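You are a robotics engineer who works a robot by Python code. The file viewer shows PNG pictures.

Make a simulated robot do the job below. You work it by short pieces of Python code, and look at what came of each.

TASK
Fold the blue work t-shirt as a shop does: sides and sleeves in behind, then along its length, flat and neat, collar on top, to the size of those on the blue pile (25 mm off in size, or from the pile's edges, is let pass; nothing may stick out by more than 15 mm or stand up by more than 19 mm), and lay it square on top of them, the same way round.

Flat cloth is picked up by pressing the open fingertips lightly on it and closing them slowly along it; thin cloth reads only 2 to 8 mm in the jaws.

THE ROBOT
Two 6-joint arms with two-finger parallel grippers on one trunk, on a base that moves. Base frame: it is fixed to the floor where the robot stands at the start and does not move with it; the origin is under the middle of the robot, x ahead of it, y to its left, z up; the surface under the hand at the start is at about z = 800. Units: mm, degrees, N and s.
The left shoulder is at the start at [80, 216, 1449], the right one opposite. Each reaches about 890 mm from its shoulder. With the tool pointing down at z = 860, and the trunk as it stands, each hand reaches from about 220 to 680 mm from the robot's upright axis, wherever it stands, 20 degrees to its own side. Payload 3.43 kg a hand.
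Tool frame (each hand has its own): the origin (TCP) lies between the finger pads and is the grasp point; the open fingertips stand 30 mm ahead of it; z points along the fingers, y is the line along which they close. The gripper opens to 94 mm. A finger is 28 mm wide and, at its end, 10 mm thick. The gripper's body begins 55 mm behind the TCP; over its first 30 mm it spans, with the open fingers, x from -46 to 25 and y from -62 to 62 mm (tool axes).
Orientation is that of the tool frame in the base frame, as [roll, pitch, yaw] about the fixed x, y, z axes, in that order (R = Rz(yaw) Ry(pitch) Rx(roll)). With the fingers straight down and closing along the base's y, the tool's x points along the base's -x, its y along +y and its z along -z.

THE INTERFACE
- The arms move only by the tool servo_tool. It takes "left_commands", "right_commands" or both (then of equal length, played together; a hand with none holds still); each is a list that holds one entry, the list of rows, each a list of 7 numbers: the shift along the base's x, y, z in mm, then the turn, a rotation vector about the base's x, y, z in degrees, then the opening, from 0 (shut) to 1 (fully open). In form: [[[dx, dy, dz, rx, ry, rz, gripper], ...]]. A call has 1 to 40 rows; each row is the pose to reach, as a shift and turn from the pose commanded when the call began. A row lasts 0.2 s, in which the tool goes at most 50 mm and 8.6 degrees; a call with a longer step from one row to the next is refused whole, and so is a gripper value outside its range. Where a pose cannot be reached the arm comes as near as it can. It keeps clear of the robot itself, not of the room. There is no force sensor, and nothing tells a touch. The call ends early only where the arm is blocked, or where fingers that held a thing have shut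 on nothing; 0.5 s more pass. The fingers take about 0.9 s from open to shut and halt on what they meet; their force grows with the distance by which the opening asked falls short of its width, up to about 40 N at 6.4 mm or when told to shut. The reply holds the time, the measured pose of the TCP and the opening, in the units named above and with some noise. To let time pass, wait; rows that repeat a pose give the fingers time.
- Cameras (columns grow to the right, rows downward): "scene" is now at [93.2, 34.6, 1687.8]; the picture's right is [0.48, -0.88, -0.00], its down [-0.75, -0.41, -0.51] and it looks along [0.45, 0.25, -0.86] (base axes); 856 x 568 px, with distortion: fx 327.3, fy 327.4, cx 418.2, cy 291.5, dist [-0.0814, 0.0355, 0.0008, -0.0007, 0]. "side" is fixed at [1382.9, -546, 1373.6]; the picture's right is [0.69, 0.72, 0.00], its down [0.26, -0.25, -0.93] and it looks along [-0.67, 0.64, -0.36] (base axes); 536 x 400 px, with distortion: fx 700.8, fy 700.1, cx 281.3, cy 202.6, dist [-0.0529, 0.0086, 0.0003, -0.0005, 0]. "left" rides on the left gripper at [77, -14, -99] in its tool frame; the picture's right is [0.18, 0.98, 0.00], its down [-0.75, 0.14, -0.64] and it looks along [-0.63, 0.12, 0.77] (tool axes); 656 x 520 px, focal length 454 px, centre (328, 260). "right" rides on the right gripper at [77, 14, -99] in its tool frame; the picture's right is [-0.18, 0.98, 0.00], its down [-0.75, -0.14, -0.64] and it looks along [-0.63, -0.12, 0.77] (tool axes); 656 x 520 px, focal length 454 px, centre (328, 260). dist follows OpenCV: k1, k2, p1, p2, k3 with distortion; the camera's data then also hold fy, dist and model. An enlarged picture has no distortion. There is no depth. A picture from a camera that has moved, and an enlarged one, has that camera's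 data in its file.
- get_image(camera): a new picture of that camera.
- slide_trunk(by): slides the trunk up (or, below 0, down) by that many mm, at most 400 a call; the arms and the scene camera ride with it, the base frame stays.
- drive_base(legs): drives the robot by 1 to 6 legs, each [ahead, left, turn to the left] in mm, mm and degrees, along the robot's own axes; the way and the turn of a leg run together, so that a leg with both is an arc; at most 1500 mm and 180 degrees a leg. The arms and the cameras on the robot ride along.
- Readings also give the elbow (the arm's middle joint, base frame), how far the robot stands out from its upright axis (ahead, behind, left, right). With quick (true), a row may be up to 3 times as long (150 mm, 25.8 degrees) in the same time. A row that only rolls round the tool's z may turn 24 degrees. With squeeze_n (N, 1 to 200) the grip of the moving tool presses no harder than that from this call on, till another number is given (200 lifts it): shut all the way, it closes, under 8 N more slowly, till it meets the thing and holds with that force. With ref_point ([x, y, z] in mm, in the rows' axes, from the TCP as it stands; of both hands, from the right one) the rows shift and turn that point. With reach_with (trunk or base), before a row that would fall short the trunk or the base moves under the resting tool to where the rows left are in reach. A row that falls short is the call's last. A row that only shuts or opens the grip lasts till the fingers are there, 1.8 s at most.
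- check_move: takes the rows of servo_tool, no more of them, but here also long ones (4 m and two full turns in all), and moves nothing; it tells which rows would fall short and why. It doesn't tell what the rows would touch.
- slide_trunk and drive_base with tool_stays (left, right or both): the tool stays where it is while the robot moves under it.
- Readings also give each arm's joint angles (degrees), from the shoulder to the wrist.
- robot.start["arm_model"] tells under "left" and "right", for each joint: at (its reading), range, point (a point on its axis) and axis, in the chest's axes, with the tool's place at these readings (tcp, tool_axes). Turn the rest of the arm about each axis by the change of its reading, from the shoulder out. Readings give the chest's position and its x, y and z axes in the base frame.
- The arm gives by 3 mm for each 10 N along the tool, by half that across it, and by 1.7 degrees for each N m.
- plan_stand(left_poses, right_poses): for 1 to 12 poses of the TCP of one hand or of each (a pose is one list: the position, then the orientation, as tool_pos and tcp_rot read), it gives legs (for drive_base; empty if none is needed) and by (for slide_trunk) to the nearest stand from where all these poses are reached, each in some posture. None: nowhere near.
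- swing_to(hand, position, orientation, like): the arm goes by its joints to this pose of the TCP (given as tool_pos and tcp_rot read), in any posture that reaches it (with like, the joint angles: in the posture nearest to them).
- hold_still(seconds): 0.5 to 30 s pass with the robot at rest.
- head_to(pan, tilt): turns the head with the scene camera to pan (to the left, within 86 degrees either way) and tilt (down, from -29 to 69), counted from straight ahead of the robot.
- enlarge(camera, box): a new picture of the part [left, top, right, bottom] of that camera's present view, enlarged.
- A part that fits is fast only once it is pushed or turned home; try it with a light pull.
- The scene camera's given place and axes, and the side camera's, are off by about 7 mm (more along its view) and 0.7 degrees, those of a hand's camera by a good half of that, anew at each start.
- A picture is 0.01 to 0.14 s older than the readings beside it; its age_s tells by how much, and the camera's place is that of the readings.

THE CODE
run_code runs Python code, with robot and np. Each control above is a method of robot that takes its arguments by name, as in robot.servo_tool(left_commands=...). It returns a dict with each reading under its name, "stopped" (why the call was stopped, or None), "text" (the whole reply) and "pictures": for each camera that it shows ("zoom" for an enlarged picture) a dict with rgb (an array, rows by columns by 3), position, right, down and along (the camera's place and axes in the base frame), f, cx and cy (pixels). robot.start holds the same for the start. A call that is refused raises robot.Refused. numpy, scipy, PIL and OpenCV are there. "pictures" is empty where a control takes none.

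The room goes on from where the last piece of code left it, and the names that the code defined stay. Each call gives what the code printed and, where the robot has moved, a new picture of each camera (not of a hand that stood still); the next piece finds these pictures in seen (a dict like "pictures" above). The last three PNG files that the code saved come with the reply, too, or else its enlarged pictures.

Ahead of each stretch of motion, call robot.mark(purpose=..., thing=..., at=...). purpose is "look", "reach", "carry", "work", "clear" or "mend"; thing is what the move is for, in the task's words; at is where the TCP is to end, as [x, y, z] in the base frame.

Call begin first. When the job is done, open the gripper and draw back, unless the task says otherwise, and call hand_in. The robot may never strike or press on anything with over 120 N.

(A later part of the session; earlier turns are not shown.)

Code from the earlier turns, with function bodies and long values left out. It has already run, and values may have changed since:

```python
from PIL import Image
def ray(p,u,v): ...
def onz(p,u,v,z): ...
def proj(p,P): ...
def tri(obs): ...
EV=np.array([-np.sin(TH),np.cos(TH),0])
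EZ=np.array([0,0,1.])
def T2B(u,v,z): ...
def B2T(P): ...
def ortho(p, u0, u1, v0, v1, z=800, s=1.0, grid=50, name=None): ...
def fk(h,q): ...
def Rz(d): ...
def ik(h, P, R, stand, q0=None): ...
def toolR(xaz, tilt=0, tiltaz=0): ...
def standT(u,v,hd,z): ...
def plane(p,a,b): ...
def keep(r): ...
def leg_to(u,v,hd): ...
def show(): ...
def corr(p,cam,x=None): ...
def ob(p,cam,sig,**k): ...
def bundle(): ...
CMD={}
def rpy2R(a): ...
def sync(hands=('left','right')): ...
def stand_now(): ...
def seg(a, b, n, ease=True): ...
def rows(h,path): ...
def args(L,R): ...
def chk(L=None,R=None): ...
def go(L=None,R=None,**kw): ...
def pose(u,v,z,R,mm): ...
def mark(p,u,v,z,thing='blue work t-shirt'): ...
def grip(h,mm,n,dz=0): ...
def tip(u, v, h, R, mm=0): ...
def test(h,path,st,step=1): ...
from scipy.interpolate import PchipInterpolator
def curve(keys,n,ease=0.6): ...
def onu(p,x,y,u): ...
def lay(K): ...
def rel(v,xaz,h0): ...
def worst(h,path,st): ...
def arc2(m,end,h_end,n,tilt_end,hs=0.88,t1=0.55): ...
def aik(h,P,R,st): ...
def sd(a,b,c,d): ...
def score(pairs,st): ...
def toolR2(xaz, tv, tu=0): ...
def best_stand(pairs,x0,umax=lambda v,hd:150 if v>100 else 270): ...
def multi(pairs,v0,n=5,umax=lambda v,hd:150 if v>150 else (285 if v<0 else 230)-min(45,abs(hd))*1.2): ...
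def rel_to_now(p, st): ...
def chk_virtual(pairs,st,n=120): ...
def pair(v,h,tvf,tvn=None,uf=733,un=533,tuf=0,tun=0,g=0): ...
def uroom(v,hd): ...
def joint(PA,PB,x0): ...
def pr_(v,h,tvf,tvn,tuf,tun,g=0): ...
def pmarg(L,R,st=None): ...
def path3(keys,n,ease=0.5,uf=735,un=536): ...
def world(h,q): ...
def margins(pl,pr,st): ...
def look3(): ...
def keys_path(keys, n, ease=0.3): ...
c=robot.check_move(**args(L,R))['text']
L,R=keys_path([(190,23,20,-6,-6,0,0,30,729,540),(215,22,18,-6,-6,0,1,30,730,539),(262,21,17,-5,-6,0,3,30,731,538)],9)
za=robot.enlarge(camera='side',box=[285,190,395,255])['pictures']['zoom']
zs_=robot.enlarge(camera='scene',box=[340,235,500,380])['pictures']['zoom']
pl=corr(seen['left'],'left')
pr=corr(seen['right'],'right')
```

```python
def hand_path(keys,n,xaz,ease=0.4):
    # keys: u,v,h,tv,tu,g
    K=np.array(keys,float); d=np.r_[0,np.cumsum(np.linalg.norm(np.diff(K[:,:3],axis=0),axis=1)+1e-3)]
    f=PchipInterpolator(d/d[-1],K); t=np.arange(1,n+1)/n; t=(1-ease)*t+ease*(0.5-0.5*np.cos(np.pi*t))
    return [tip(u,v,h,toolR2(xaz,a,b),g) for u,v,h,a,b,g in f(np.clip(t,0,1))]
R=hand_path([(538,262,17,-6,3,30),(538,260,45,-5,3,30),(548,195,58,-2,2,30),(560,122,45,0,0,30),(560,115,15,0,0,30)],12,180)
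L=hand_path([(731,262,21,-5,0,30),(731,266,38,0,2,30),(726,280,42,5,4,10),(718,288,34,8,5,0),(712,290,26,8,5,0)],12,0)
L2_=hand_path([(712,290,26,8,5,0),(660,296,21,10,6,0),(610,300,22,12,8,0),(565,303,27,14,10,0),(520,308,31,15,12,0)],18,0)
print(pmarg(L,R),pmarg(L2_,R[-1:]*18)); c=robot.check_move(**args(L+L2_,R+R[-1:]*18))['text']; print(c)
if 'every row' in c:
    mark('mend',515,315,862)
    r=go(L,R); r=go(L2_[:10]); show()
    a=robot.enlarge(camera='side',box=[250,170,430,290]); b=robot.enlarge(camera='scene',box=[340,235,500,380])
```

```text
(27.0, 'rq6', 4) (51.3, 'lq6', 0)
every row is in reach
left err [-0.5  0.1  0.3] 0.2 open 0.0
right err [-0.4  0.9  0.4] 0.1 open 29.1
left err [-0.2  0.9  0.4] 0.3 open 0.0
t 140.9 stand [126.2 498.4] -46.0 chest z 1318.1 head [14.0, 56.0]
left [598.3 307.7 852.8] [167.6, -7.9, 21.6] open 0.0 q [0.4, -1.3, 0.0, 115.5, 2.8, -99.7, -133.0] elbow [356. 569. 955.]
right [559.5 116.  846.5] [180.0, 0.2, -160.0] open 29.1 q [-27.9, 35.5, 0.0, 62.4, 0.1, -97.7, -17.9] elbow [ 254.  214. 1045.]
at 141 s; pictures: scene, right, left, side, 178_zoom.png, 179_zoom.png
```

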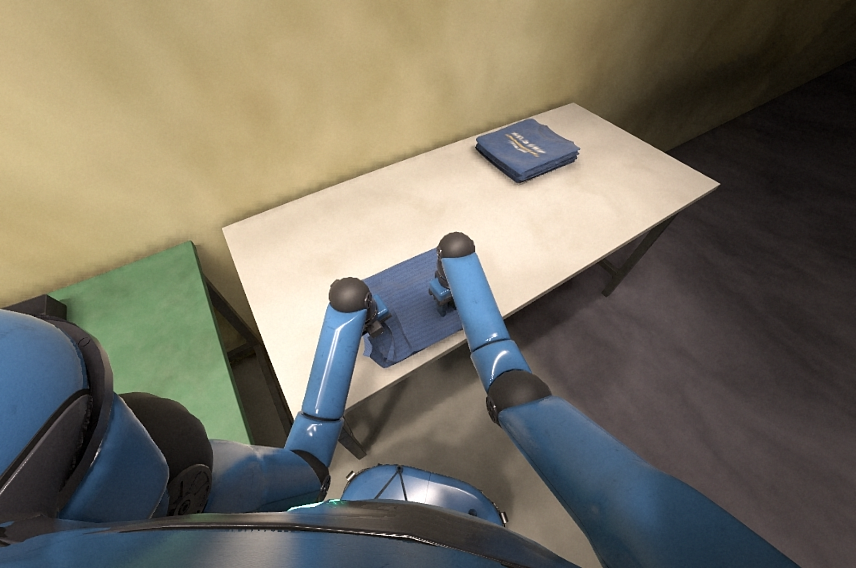

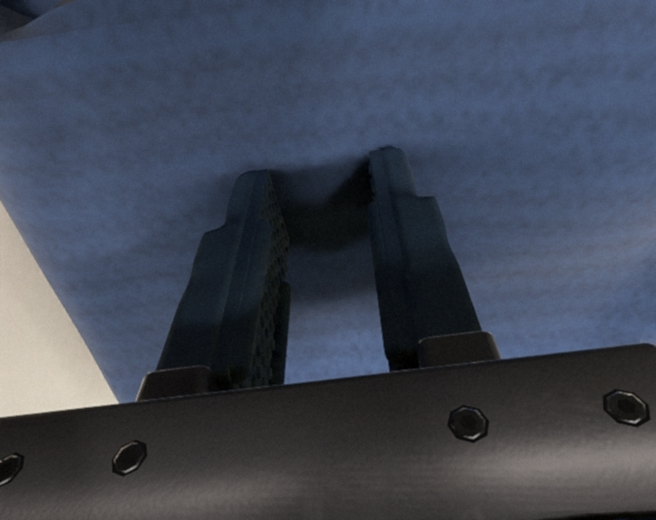

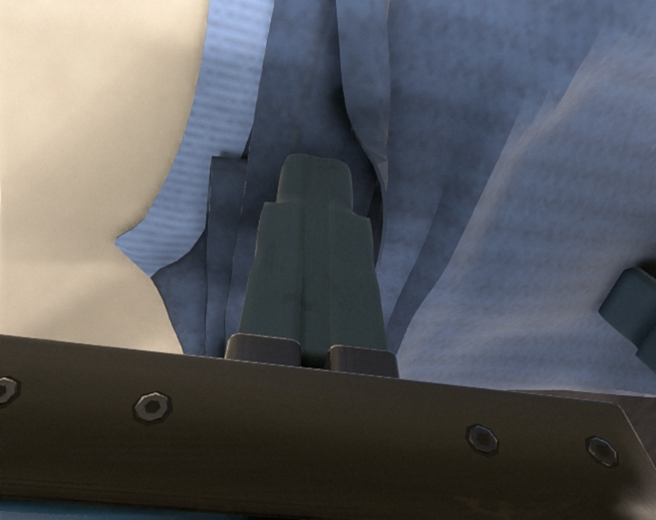

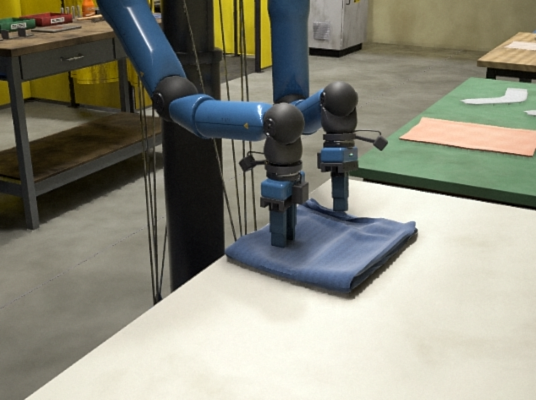

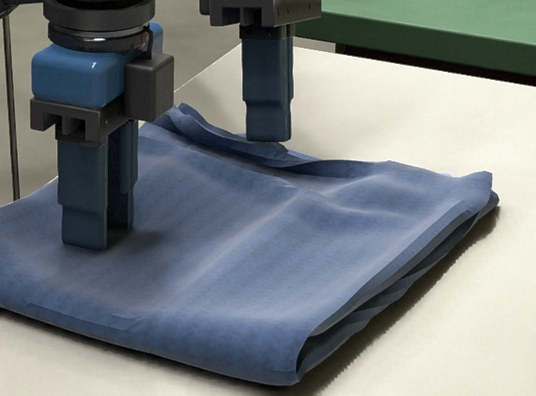

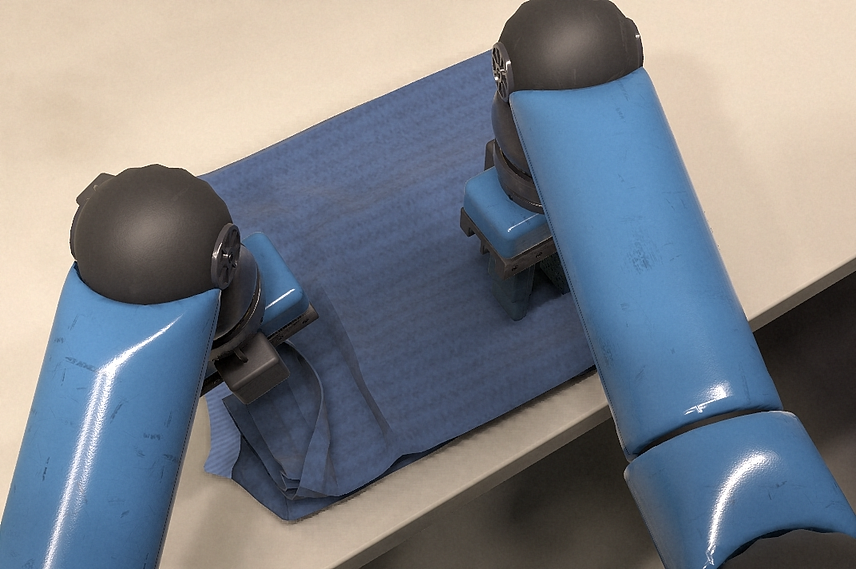

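```python
pl=corr(seen['left'],'left'); pb=corr(b['pictures']['zoom'],'scene'); pa=corr(a['pictures']['zoom'],'side')
i1=ortho(pl,490,720,200,380,817,3,20); i2=ortho(pb,490,720,200,380,820,3,20)
Image.fromarray(np.clip(np.hstack([i1,i2]).astype(float)*1.35,0,255).astype(np.uint8)).save('o1.png')
za=robot.enlarge(camera='side',box=[295,190,385,245])['pictures']['zoom']
zs_=robot.enlarge(camera='scene',box=[365,305,425,370])['pictures']['zoom']
for nm,z_ in (('o2.png',za),('o3.png',zs_)): Image.fromarray(np.clip(z_['rgb'].astype(float)*1.4,0,255).astype(np.uint8)).save(nm)
```

```text
at 141 s; pictures: o1.png, o2.png, o3.png
```

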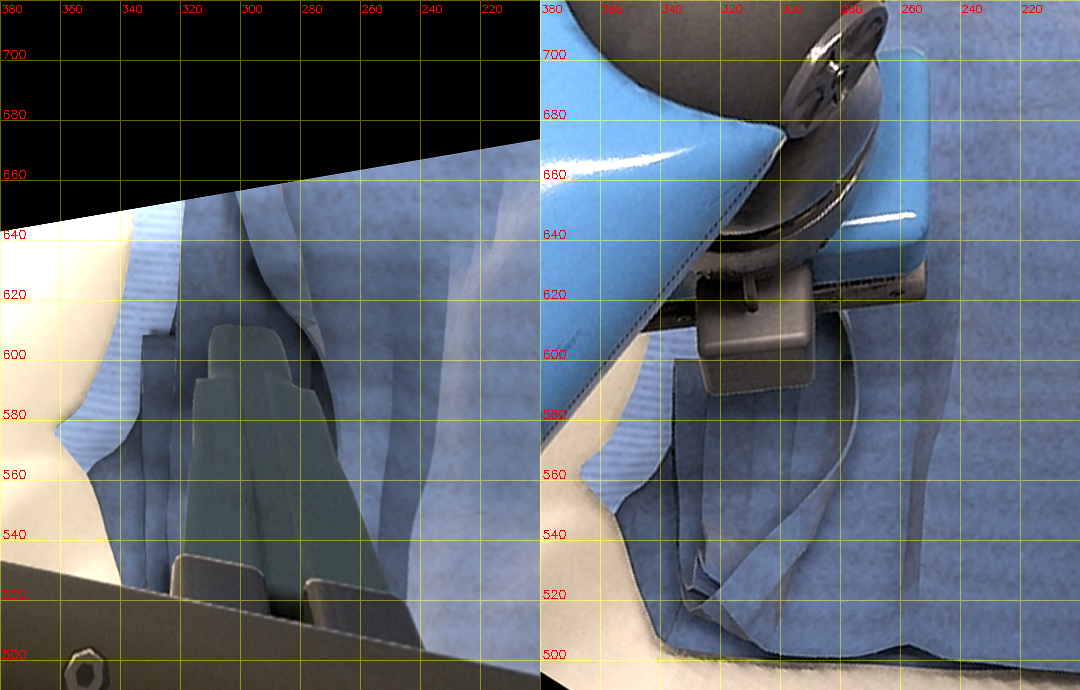

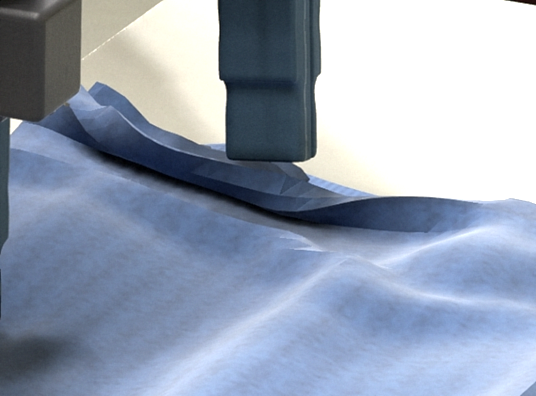

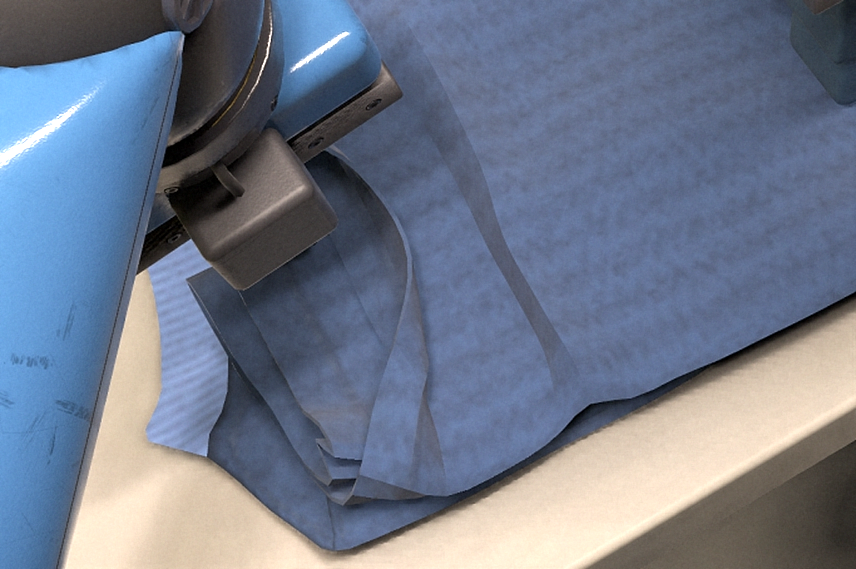

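```python
La=hand_path([(603,301,22,12,8,0),(602,298,42,13,8,0),(599,270,48,14,8,0),(596,246,38,14,8,0),(595,246,19,14,8,0)],9,0)
Lb=hand_path([(595,246,19,14,8,0),(595,270,16.5,12,8,0),(595,300,16,10,8,0),(595,328,17,10,8,0),(596,345,30,12,8,0),(600,352,60,16,10,0)],16,0)
Rr=[CMD['right']]*25
print(pmarg(La+Lb,Rr)); c=robot.check_move(**args(La+Lb,None))['text']; print(c)
if 'every row' in c:
    mark('mend',596,360,890)
    r=go(La+Lb); show()
    a=robot.enlarge(camera='side',box=[270,180,430,290]); b=robot.enlarge(camera='scene',box=[340,235,500,380])
```

```text
(1.4, 'arms', 8)
every row is in reach
left err [0.5 0.3 0.3] 0.3 open 0.0
t 146.6 stand [126.2 498.4] -46.0 chest z 1318.1 head [14.0, 56.0]
left [595.3 360.4 889.7] [163.8, -9.4, 22.5] open 0.0 q [8.4, -7.2, 0.0, 127.8, 6.7, -103.0, -138.9] elbow [329. 593. 954.]
right [559.7 115.9 846.3] [179.9, 0.2, -160.0] open 29.1 q [-27.9, 35.5, 0.0, 62.4, 0.1, -97.7, -17.9] elbow [ 254.  214. 1045.]
at 147 s; pictures: scene, left, side, 185_zoom.png, 186_zoom.png
```

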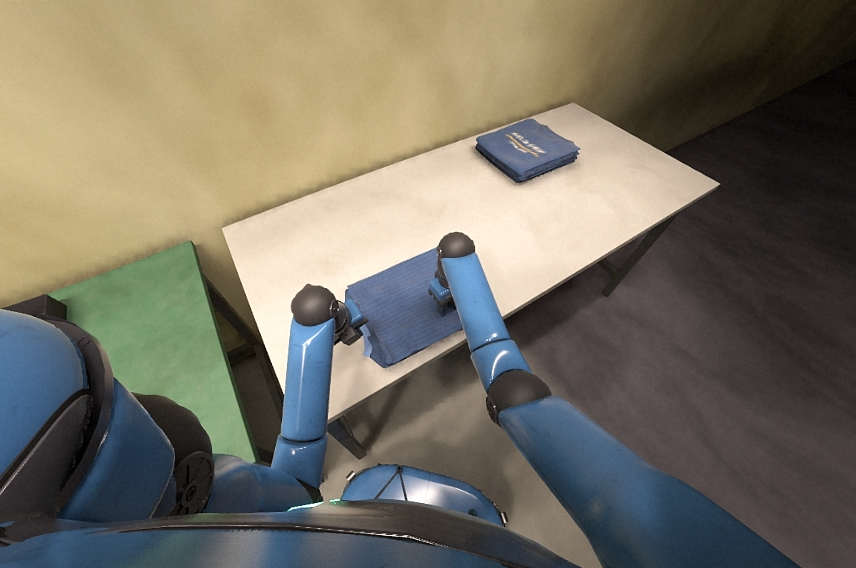

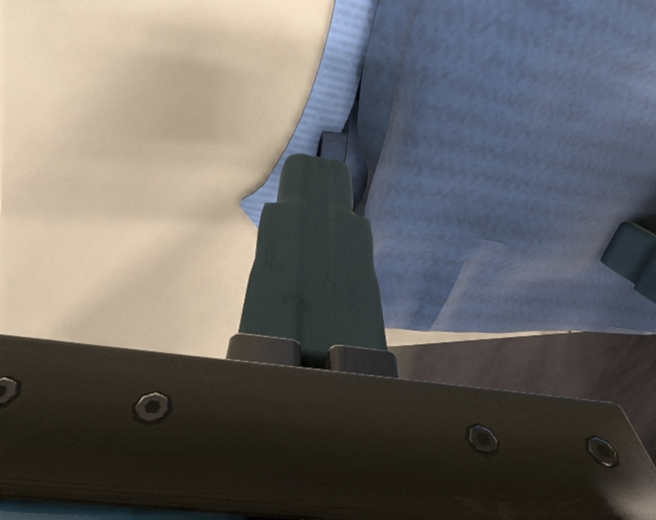

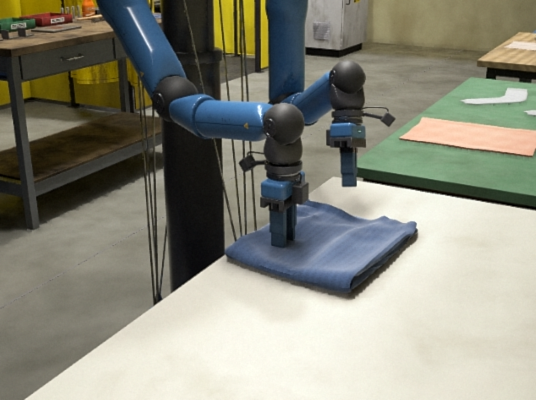

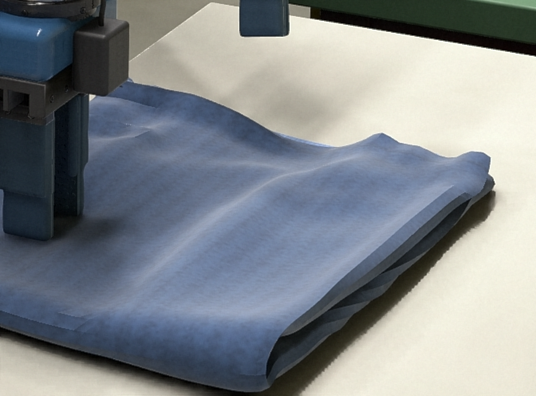

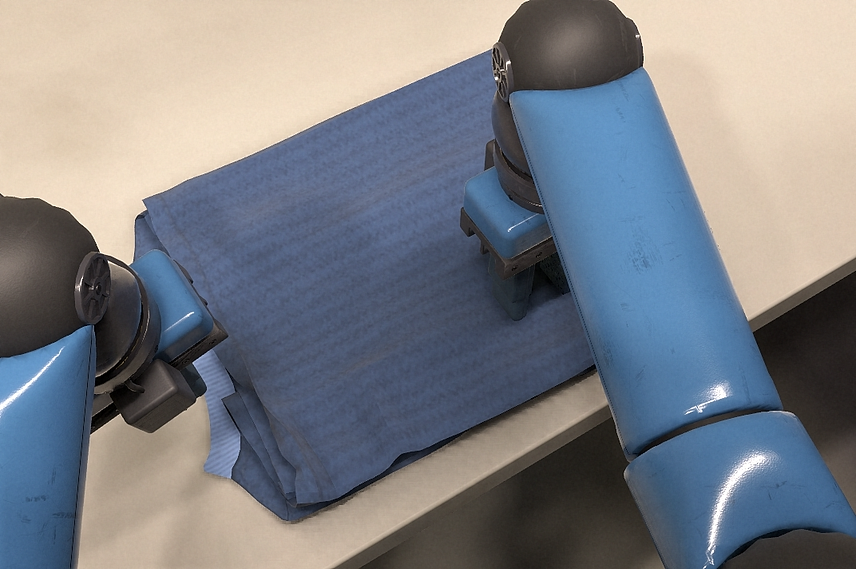

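```python
def pq(v,h,tvf,tvn,tuf,tun,uf=1095,un=900,g=0): return pair(v,h,tvf,tvn,uf,un,tuf,tun,g)
for te in [(40,30,15,22),(45,35,15,25)]:
  for vt in (-795,-740,-690):
    PP=[pq(vt,370,68,62,25,30),pq(-580,240,55,45,20,26),pq(-445,85,*te),pq(-400,130,te[0]-8,te[1]-8,te[2],te[3])]
    print(te,vt,multi(PP,-250,3,uroom))
PK=[pair(5,0,-25,-25,720,525,0,0),pair(-30,120,5,5,735,540,10,14),pair(-120,280,40,36,800,605,20,25)]
print(multi(PK,260,4,uroom))
```

```text
(40, 30, 15, 22) -795 (array([ 275., -302.,  -36., 1233.]), (2.8, 'lreach', 0))
(40, 30, 15, 22) -740 (array([ 273., -234.,  -42., 1243.]), (15.0, 'lreach', 0))
(40, 30, 15, 22) -690 (array([ 272., -193.,  -43., 1231.]), (26.0, 'arms', 3))
(45, 35, 15, 25) -795 (array([ 275., -301.,  -36., 1236.]), (1.3, 'lreach', 0))
(45, 35, 15, 25) -740 (array([ 275., -266.,  -36., 1215.]), (14.6, 'lreach', 0))
(45, 35, 15, 25) -690 (array([ 274., -221.,  -39., 1213.]), (25.5, 'lreach', 0))
(array([ 149.,  246.,  -55., 1378.]), (38.0, 'lreach', 0))
at 147 s; pictures: none, as the robot has not moved
```

```python
for hd in (-40,-44):
  for vs in (-150,-175,-200):
    PP=[pq(-655,300,62,55,24,28),pq(-550,190,52,42,20,26),pq(-445,85,42,32,17,24),pq(-400,130,34,24,17,24)]
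    print(hd,vs,score(PP,standT(262,vs,hd,1228)),score([pq(-865,410,66,60,24,28),pq(-830,390,62,55,24,28)],standT(262,vs-175,hd,1318)))
for vs in (200,240,280):
    st=standT(150,vs,-42,1318)
    PK=[pair(5,0,-25,-25,720,525,0,0),pair(5,50,-25,-25,720,525,0,0),pair(-30,120,5,5,735,540,10,14),pair(-120,280,40,36,820,625,20,25),pair(vs-515,410,66,60,983,788,24,28)]
    print(vs,[score([p],st)[:2] for p in PK])
```

```text
-40 -150 (-7.8, 'lreach', 0) (-25.6, 'lreach', 0)
-40 -175 (7.5, 'lreach', 0) (-9.7, 'lreach', 0)
-40 -200 (22.2, 'lreach', 0) (5.7, 'lreach', 0)
-44 -150 (6.9, 'lreach', 0) (-10.8, 'lreach', 0)
-44 -175 (22.0, 'lreach', 0) (5.0, 'lreach', 0)
-44 -200 (18.8, 'rin', 3) (20.2, 'lreach', 0)
200 [(13.7, 'lq6'), (-19.7, 'lq6'), (5.6, 'lq6'), (29.6, 'rq6'), (-2.3, 'lreach')]
240 [(30.7, 'lq6'), (-6.0, 'lq6'), (7.9, 'rq6'), (36.8, 'rq6'), (-2.3, 'lreach')]
280 [(3.8, 'lreach'), (0.8, 'rq6'), (10.4, 'rq6'), (44.7, 'rq6'), (-2.3, 'lreach')]
at 147 s; pictures: none, as the robot has not moved
```

```python
for zc in (1350,1365):
  for us,vs in ((150,215),(180,215),(180,240),(200,225)):
    st=standT(us,vs,-44,zc)
    PK=[pair(5,0,-25,-25,715,520,0,0),pair(5,50,-22,-22,715,520,0,0),pair(-30,120,5,5,735,540,10,14),pair(-120,280,40,36,820,625,20,25),pair(vs-495,430,66,60,us+833,us+638,24,28)]
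    print(zc,us,vs,[score([p],st)[:2] for p in PK])
```

```text
1350 150 215 [(36.4, 'lq6'), (1.3, 'lq6'), (26.4, 'lq6'), (50.7, 'rq6'), (16.7, 'lreach')]
1350 180 215 [(22.5, 'lq6'), (-10.3, 'lq6'), (18.9, 'lq6'), (40.4, 'rq6'), (16.7, 'lreach')]
1350 180 240 [(32.2, 'lq6'), (-3.1, 'lq6'), (24.0, 'rq6'), (45.4, 'rq6'), (16.7, 'lreach')]
1350 200 225 [(17.7, 'lq6'), (-14.7, 'lq6'), (16.4, 'lq6'), (36.1, 'rq6'), (16.7, 'lreach')]
1365 150 215 [(33.8, 'lreach'), (11.5, 'lq6'), (35.9, 'lq6'), (54.0, 'arms'), (15.8, 'lreach')]
1365 180 215 [(34.1, 'lq6'), (-0.3, 'lq6'), (28.7, 'lq6'), (48.1, 'rq6'), (15.8, 'lreach')]
1365 180 240 [(33.4, 'lreach'), (7.2, 'lq6'), (33.9, 'lq6'), (53.2, 'rq6'), (15.8, 'lreach')]
1365 200 225 [(29.2, 'lq6'), (-4.7, 'lq6'), (26.2, 'lq6'), (44.1, 'rq6'), (15.8, 'lreach')]
at 147 s; pictures: none, as the robot has not moved
```

```python
mark('reach',715,-10,832)
r=keep(robot.slide_trunk(by=50))
r=keep(robot.drive_base(legs=[leg_to(150,215,-44)])); sync(); show()
a=robot.enlarge(camera='side',box=[210,170,440,320])
```

```text
t 150.9 stand [147.5 213.8] -43.9 chest z 1368.4 head [14.0, 56.0]
left [623.2  92.2 939.7] [163.9, -9.4, 24.5] open 0.0 q [8.3, -7.2, 0.0, 127.9, 6.6, -103.1, -138.8] elbow [ 349.  318. 1004.]
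right [ 596.5 -153.5  895.4] [179.9, 0.2, -158.0] open 29.1 q [-27.9, 35.4, 0.0, 62.3, 0.1, -97.6, -17.9] elbow [ 288.  -65. 1095.]
at 151 s; pictures: scene, right, left, side, 190_zoom.png
```

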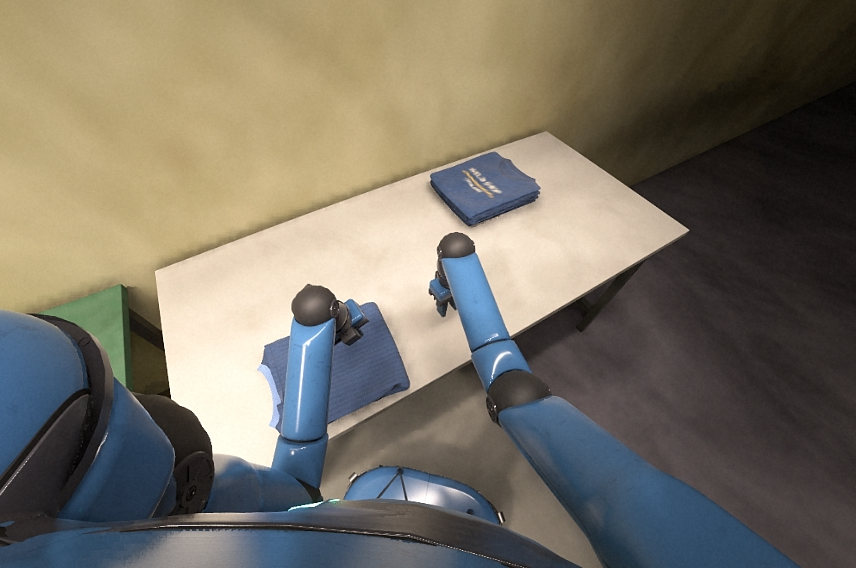

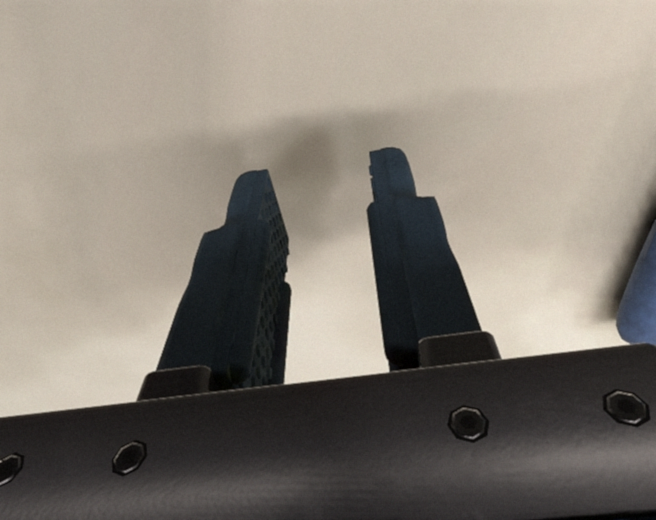

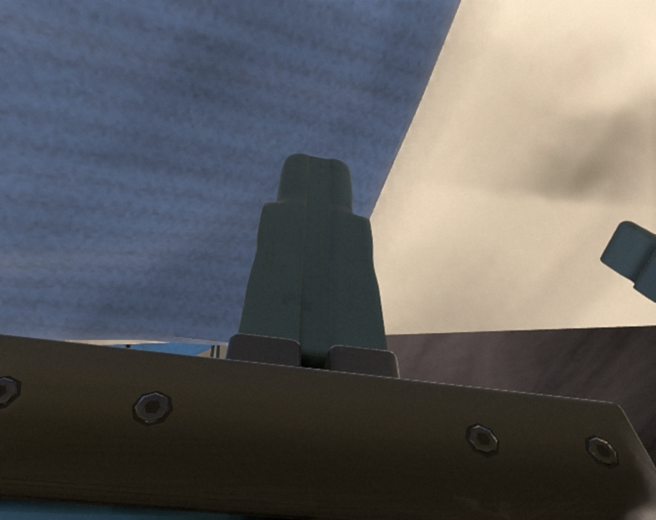

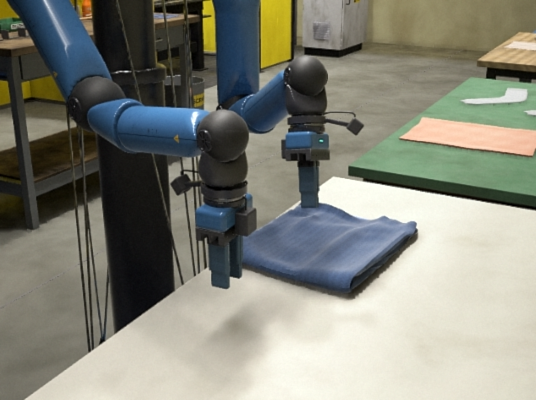

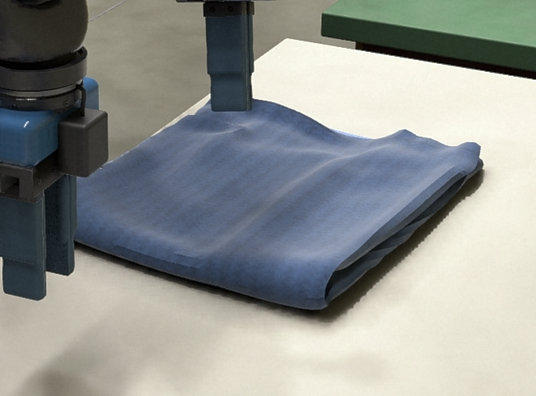

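```python
S8=dict(seen)
b=robot.enlarge(camera='scene',box=[240,285,440,445])
pb=corr(b['pictures']['zoom'],'scene'); pl=corr(S8['left'],'left'); pr=corr(S8['right'],'right'); pa=corr(a['pictures']['zoom'],'side')
ortho(pb,440,820,-60,400,818,2,20,'o1.png')
print('left cam',[B2T(onz(pl,*uv,820)).round() for uv in [(461,0),(420,100),(370,218)]])
print('right cam',[B2T(onz(pr,*uv,818)).round() for uv in [(655,222),(618,320)]])
print('side',[B2T(onz(pa,*uv,806)).round() for uv in [(78,243),(200,281),(315,309)]])
```

```text
left cam [array([696.,  -6., 820.]), array([648.,   0., 820.]), array([577.,  10., 820.])]
right cam [array([666.,  -7., 818.]), array([735.,  -6., 818.])]
side [array([527.,  19., 806.]), array([641.,   5., 806.]), array([735.,   4., 806.])]
at 151 s; pictures: o1.png
```

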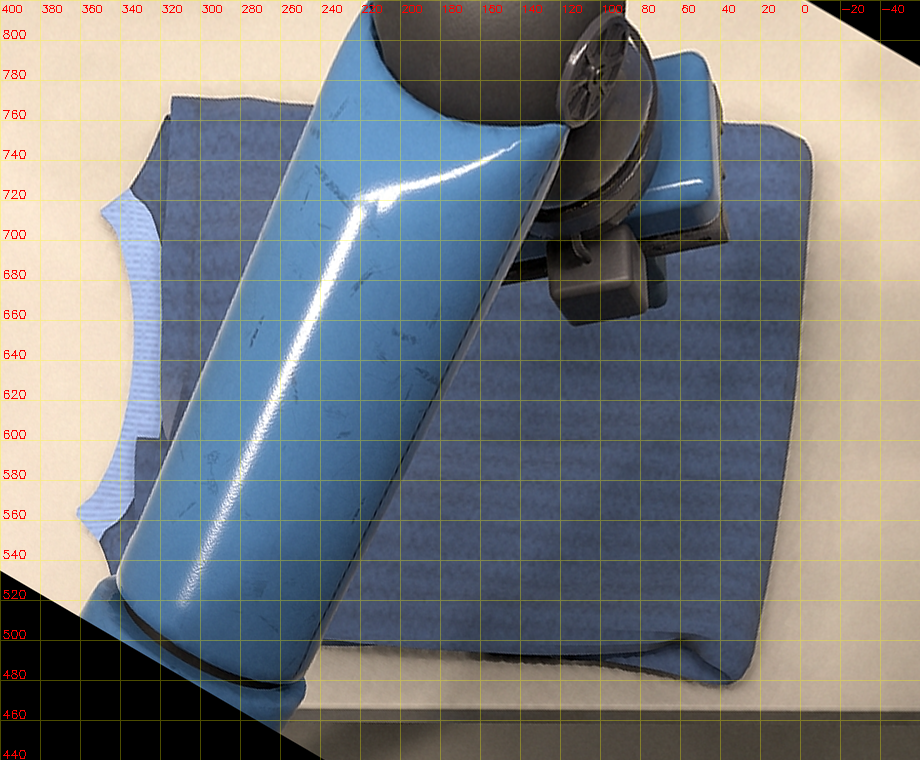

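```python
def toolR3(xaz,tv,tu,yaw): return Rz(yaw)@toolR2(xaz,tv,tu)
GF=dict(u=712,v=-6,yaw=-4,xaz=0); GN=dict(u=520,v=20,yaw=-7,xaz=180)
def gp(G,x,h,g,t=40,back=0):
    Rm=toolR3(G['xaz'],-t,0,G['yaw']); a=np.radians(-G['yaw'])
    p=tip(G['u']+x*np.sin(a),G['v']+x*np.cos(a),h,Rm,g); p[0]=p[0]-back*Rm[:,2]; return p
st=list(stand_now()); 
for zc in (1368,1320,1300): st[3]=zc; print(zc,score([(gp(GF,18.6,19.3,46),gp(GN,18.6,19.3,46)),(gp(GF,18.6,19.3,46,back=22),gp(GN,18.6,19.3,46,back=22))],st))
DZ=64
def up(p,dz): return [p[0]+EZ*dz,p[1],p[2]]
L=seg(CMD['left'],up(gp(GF,18.6,19.3,46,back=24),DZ),11); R=seg(CMD['right'],up(gp(GN,18.6,19.3,46,back=24),DZ),11)
print(pmarg(L,R)); c=robot.check_move(**args(L,R))['text']; print(c)
if 'every row' in c:
    r=go(L,R); r=keep(robot.slide_trunk(by=-DZ)); sync(); show()
    a=robot.enlarge(camera='side',box=[190,190,420,345])
```

```text
1368 (4.7, 'lreach', 1)
1320 (-8.1, 'lq6', 1)
1300 (-22.7, 'lq6', 1)
(-30.2, 'lq6', 7)
left hand would fall short: row 5, 6, 7, 8, 9, 10, 11 (row 5: joint 5 at its end (1 is at the shoulder); short by 16.0 mm and 7.0 degrees; the last pose is in reach with the trunk moved by 50.0 mm; with reach_with the robot looks for a place from which the rows are in reach)
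at 151 s; pictures: scene, side
```

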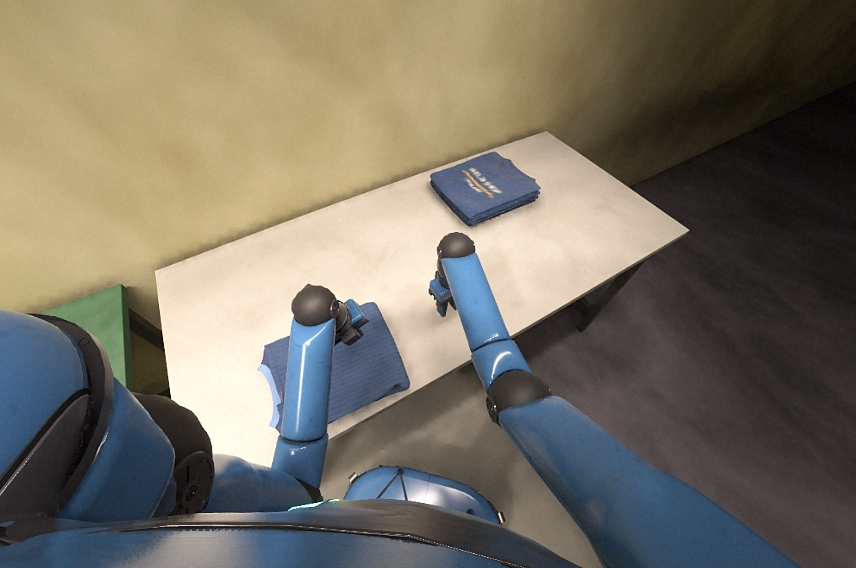

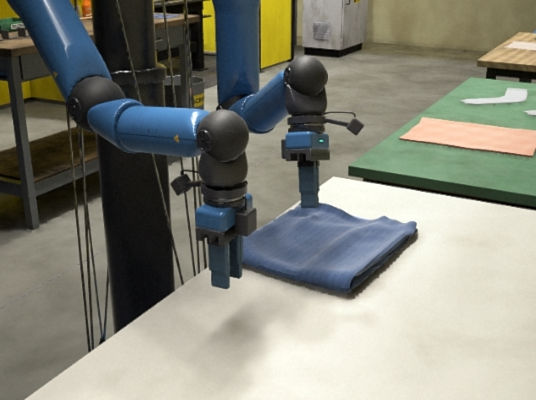

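```python
GF['tu']=7; GN['tu']=0
def gp(G,x,h,g,t=40,back=0):
    Rm=toolR3(G['xaz'],-t,G['tu'],G['yaw']); a=np.radians(-G['yaw'])
    p=tip(G['u']+x*np.sin(a),G['v']+x*np.cos(a),h,Rm,g); p[0]=p[0]-back*Rm[:,2]; return p
fa,na_=gp(GF,18.6,20.5,46,back=22),gp(GN,18.6,19.3,46,back=22)
print(score([(gp(GF,18.6,20.5,46),gp(GN,18.6,19.3,46)),(fa,na_)],stand_now()))
L=seg(CMD['left'],fa,13); R=seg(CMD['right'],na_,13)
for i in range(13):
    s=(i+1)/13; L[i][0]=L[i][0]+(-EV*22-EZ*8)*np.sin(np.pi*s); R[i][0]=R[i][0]+(-EV*10+EZ*8)*np.sin(np.pi*s)
print([B2T(p[0]+30*p[1][:,2]).round().tolist() for p in L])
print(pmarg(L,R)); c=robot.check_move(**args(L,R))['text']; print(c)
if 'every row' in c:
    r=go(L,R); show()
    a=robot.enlarge(camera='side',box=[190,190,420,345])
```

```text
(20.7, 'lreach', 0)
[[632.0, 75.0, 905.0], [637.0, 65.0, 899.0], [643.0, 55.0, 891.0], [650.0, 44.0, 883.0], [657.0, 34.0, 875.0], [665.0, 25.0, 867.0], [673.0, 16.0, 860.0], [681.0, 9.0, 854.0], [688.0, 4.0, 848.0], [695.0, 0.0, 844.0], [701.0, -2.0, 841.0], [706.0, -2.0, 839.0], [710.0, -1.0, 838.0]]
(6.1, 'arms', 5)
every row is in reach
left err [-0.6  0.7 -0.2] 0.2 open 47.0
right err [0.4 0.8 0.1] 0.1 open 46.2
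t 154.4 stand [147.6 213.8] -43.9 chest z 1368.4 head [14.0, 56.0]
left [704.  -19.4 860.8] [-139.8, -5.5, 11.6] open 47.0 q [-11.9, 37.2, 0.0, 43.9, -31.1, -107.6, -133.1] elbow [ 496.  107. 1102.]
right [518.6   6.1 860.2] [140.1, 0.0, -167.1] open 46.2 q [-28.1, 17.3, 0.0, 76.6, 39.9, -98.5, -4.2] elbow [ 195.  -38. 1033.]
at 154 s; pictures: scene, right, left, side, 197_zoom.png
```

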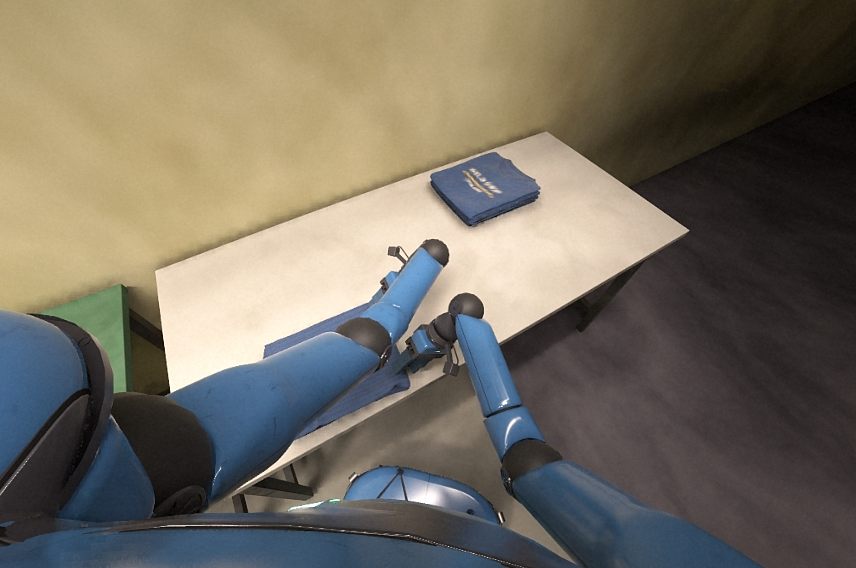

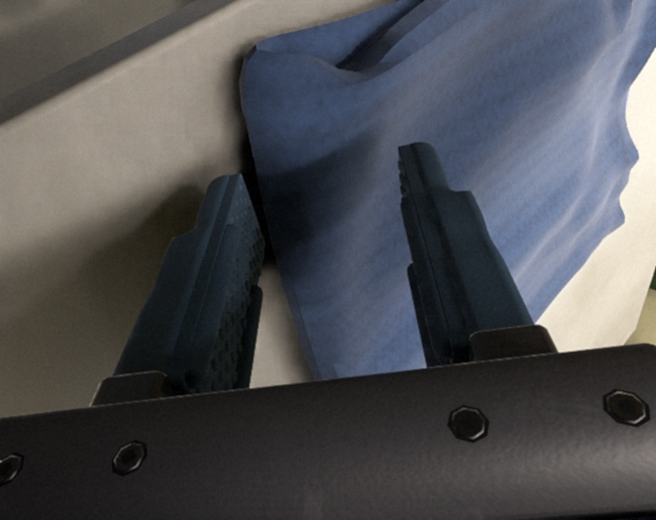

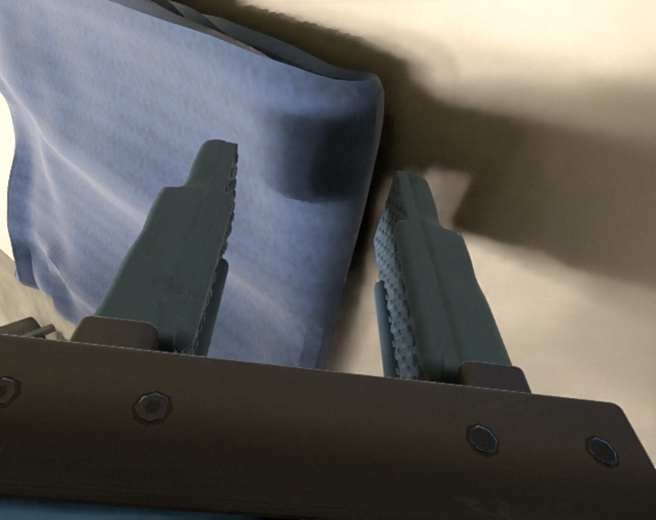

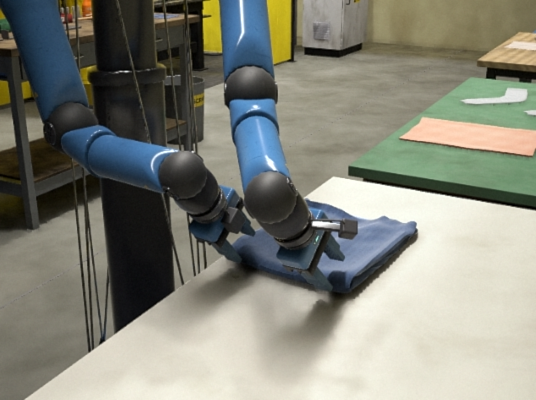

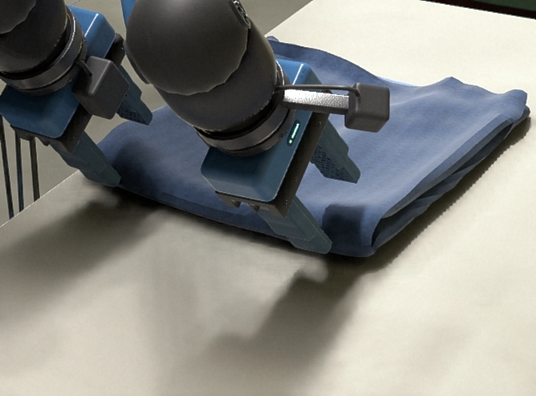

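```python
pl=corr(seen['left'],'left'); pr=corr(seen['right'],'right')
print([B2T(onz(pl,*uv,811)).round() for uv in [(382,120),(370,190),(350,280)]],[B2T(onz(pr,*uv,809)).round() for uv in [(243,100),(258,190),(280,280)]])
L=seg(CMD['left'],gp(GF,18,17.5,40),6); R=seg(CMD['right'],gp(GN,18,16,40),6)
r=go(L,R); show()
a=robot.enlarge(camera='side',box=[190,190,420,345])
```

```text
[array([730.,  -6., 811.]), array([704.,  -7., 811.]), array([665.,  -6., 811.])] [array([494.,  23., 809.]), array([525.,  14., 809.]), array([568.,   6., 809.])]
left err [-0.6  1.   2.2] 0.2 open 39.8
right err [-1.1 -0.3  2. ] 0.4 open 38.9
t 156.4 stand [147.6 213.8] -43.9 chest z 1368.5 head [14.0, 56.0]
left [707.7  -5.9 843.5] [-139.7, -5.4, 11.7] open 39.8 q [-10.7, 36.6, 0.0, 41.6, -31.0, -104.7, -132.6] elbow [ 499.  112. 1100.]
right [518.8  18.4 842. ] [140.4, 0.0, -167.1] open 38.9 q [-29.7, 17.1, 0.0, 73.5, 39.4, -95.1, -5.0] elbow [ 195.  -34. 1033.]
at 156 s; pictures: scene, right, left, side, 200_zoom.png
```

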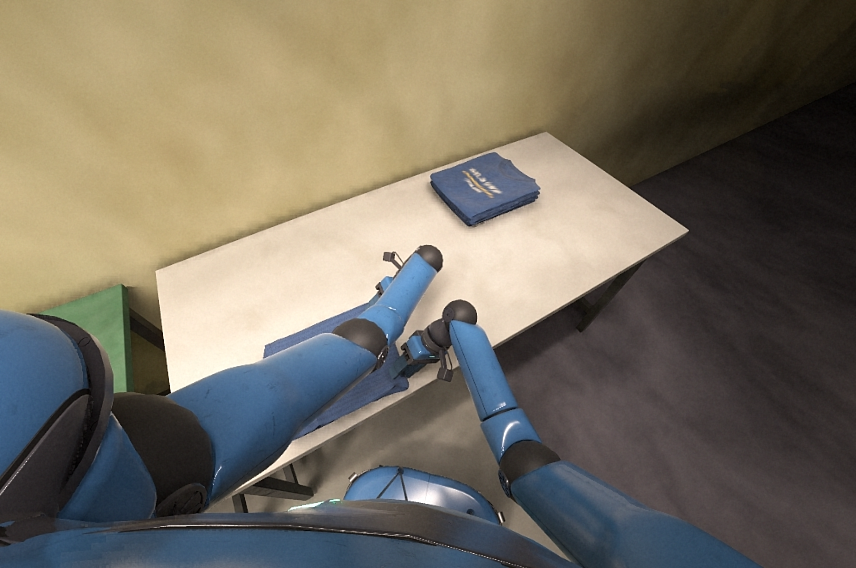

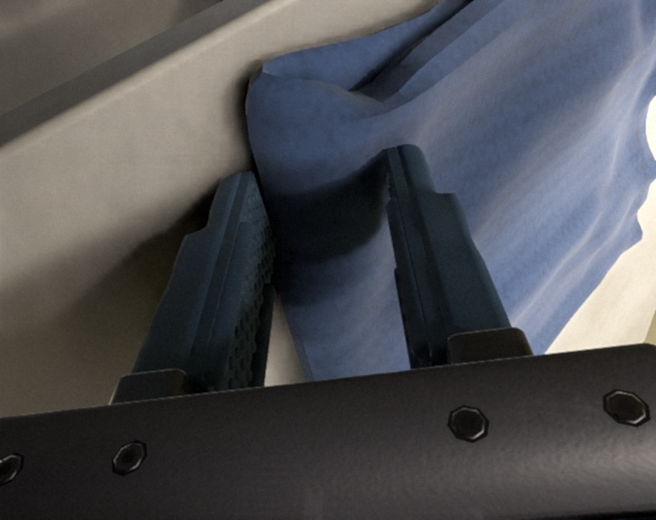

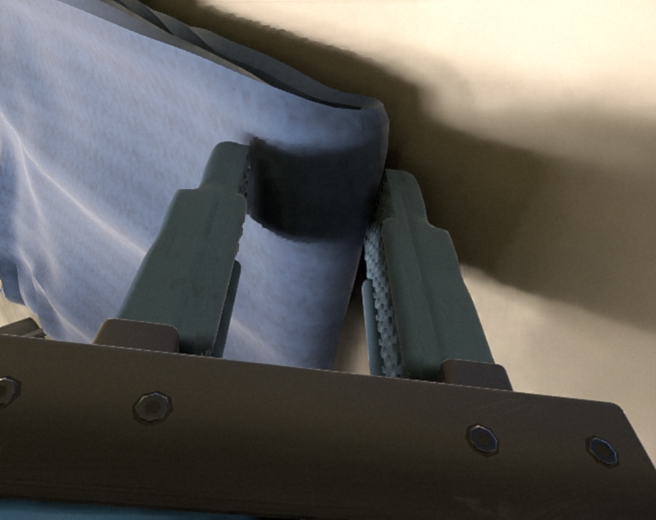

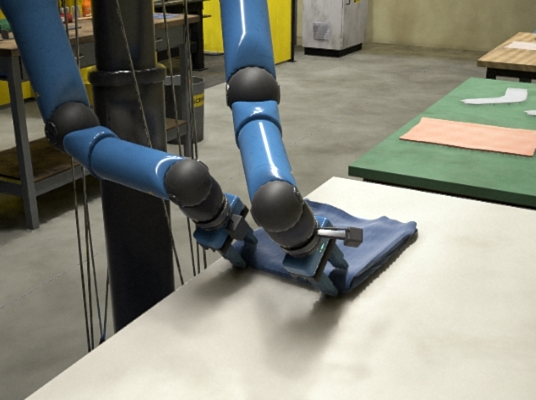

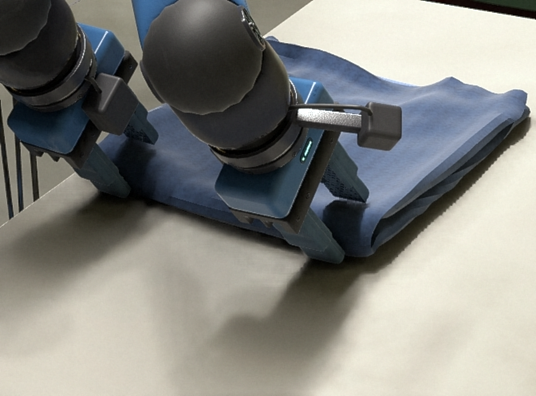

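```python
mark('carry',1095,-430,915,'folded blue work t-shirt')
L=seg(CMD['left'],gp(GF,23,9.3,9),11,False); R=seg(CMD['right'],gp(GN,23,8.0,9),11,False)
L.append([L[-1][0],L[-1][1],0]); R.append([R[-1][0],R[-1][1],0])
r=go(L,R,squeeze_n=25); show()
a=robot.enlarge(camera='left',box=[180,40,460,260]); b=robot.enlarge(camera='right',box=[180,40,460,260]); c=robot.enlarge(camera='side',box=[190,190,420,345])
```

```text
left err [-0.8  0.4  1.9] 0.3 open 7.8
right err [0.1 0.2 2. ] 0.4 open 8.1
t 162.6 stand [147.6 213.8] -43.9 chest z 1368.4 head [14.0, 56.0]
left [707.8  -1.5 835. ] [-139.5, -5.3, 11.6] open 7.8 q [-10.5, 36.4, 0.0, 40.4, -31.1, -103.5, -132.2] elbow [ 499.  113. 1099.]
right [520.6  23.9 834. ] [139.7, 0.3, -166.9] open 8.1 q [-30.2, 17.3, 0.0, 71.5, 40.1, -93.3, -6.2] elbow [ 197.  -32. 1034.]
at 163 s; pictures: scene, right, left, side, 203_zoom.png, 204_zoom.png, 205_zoom.png
```

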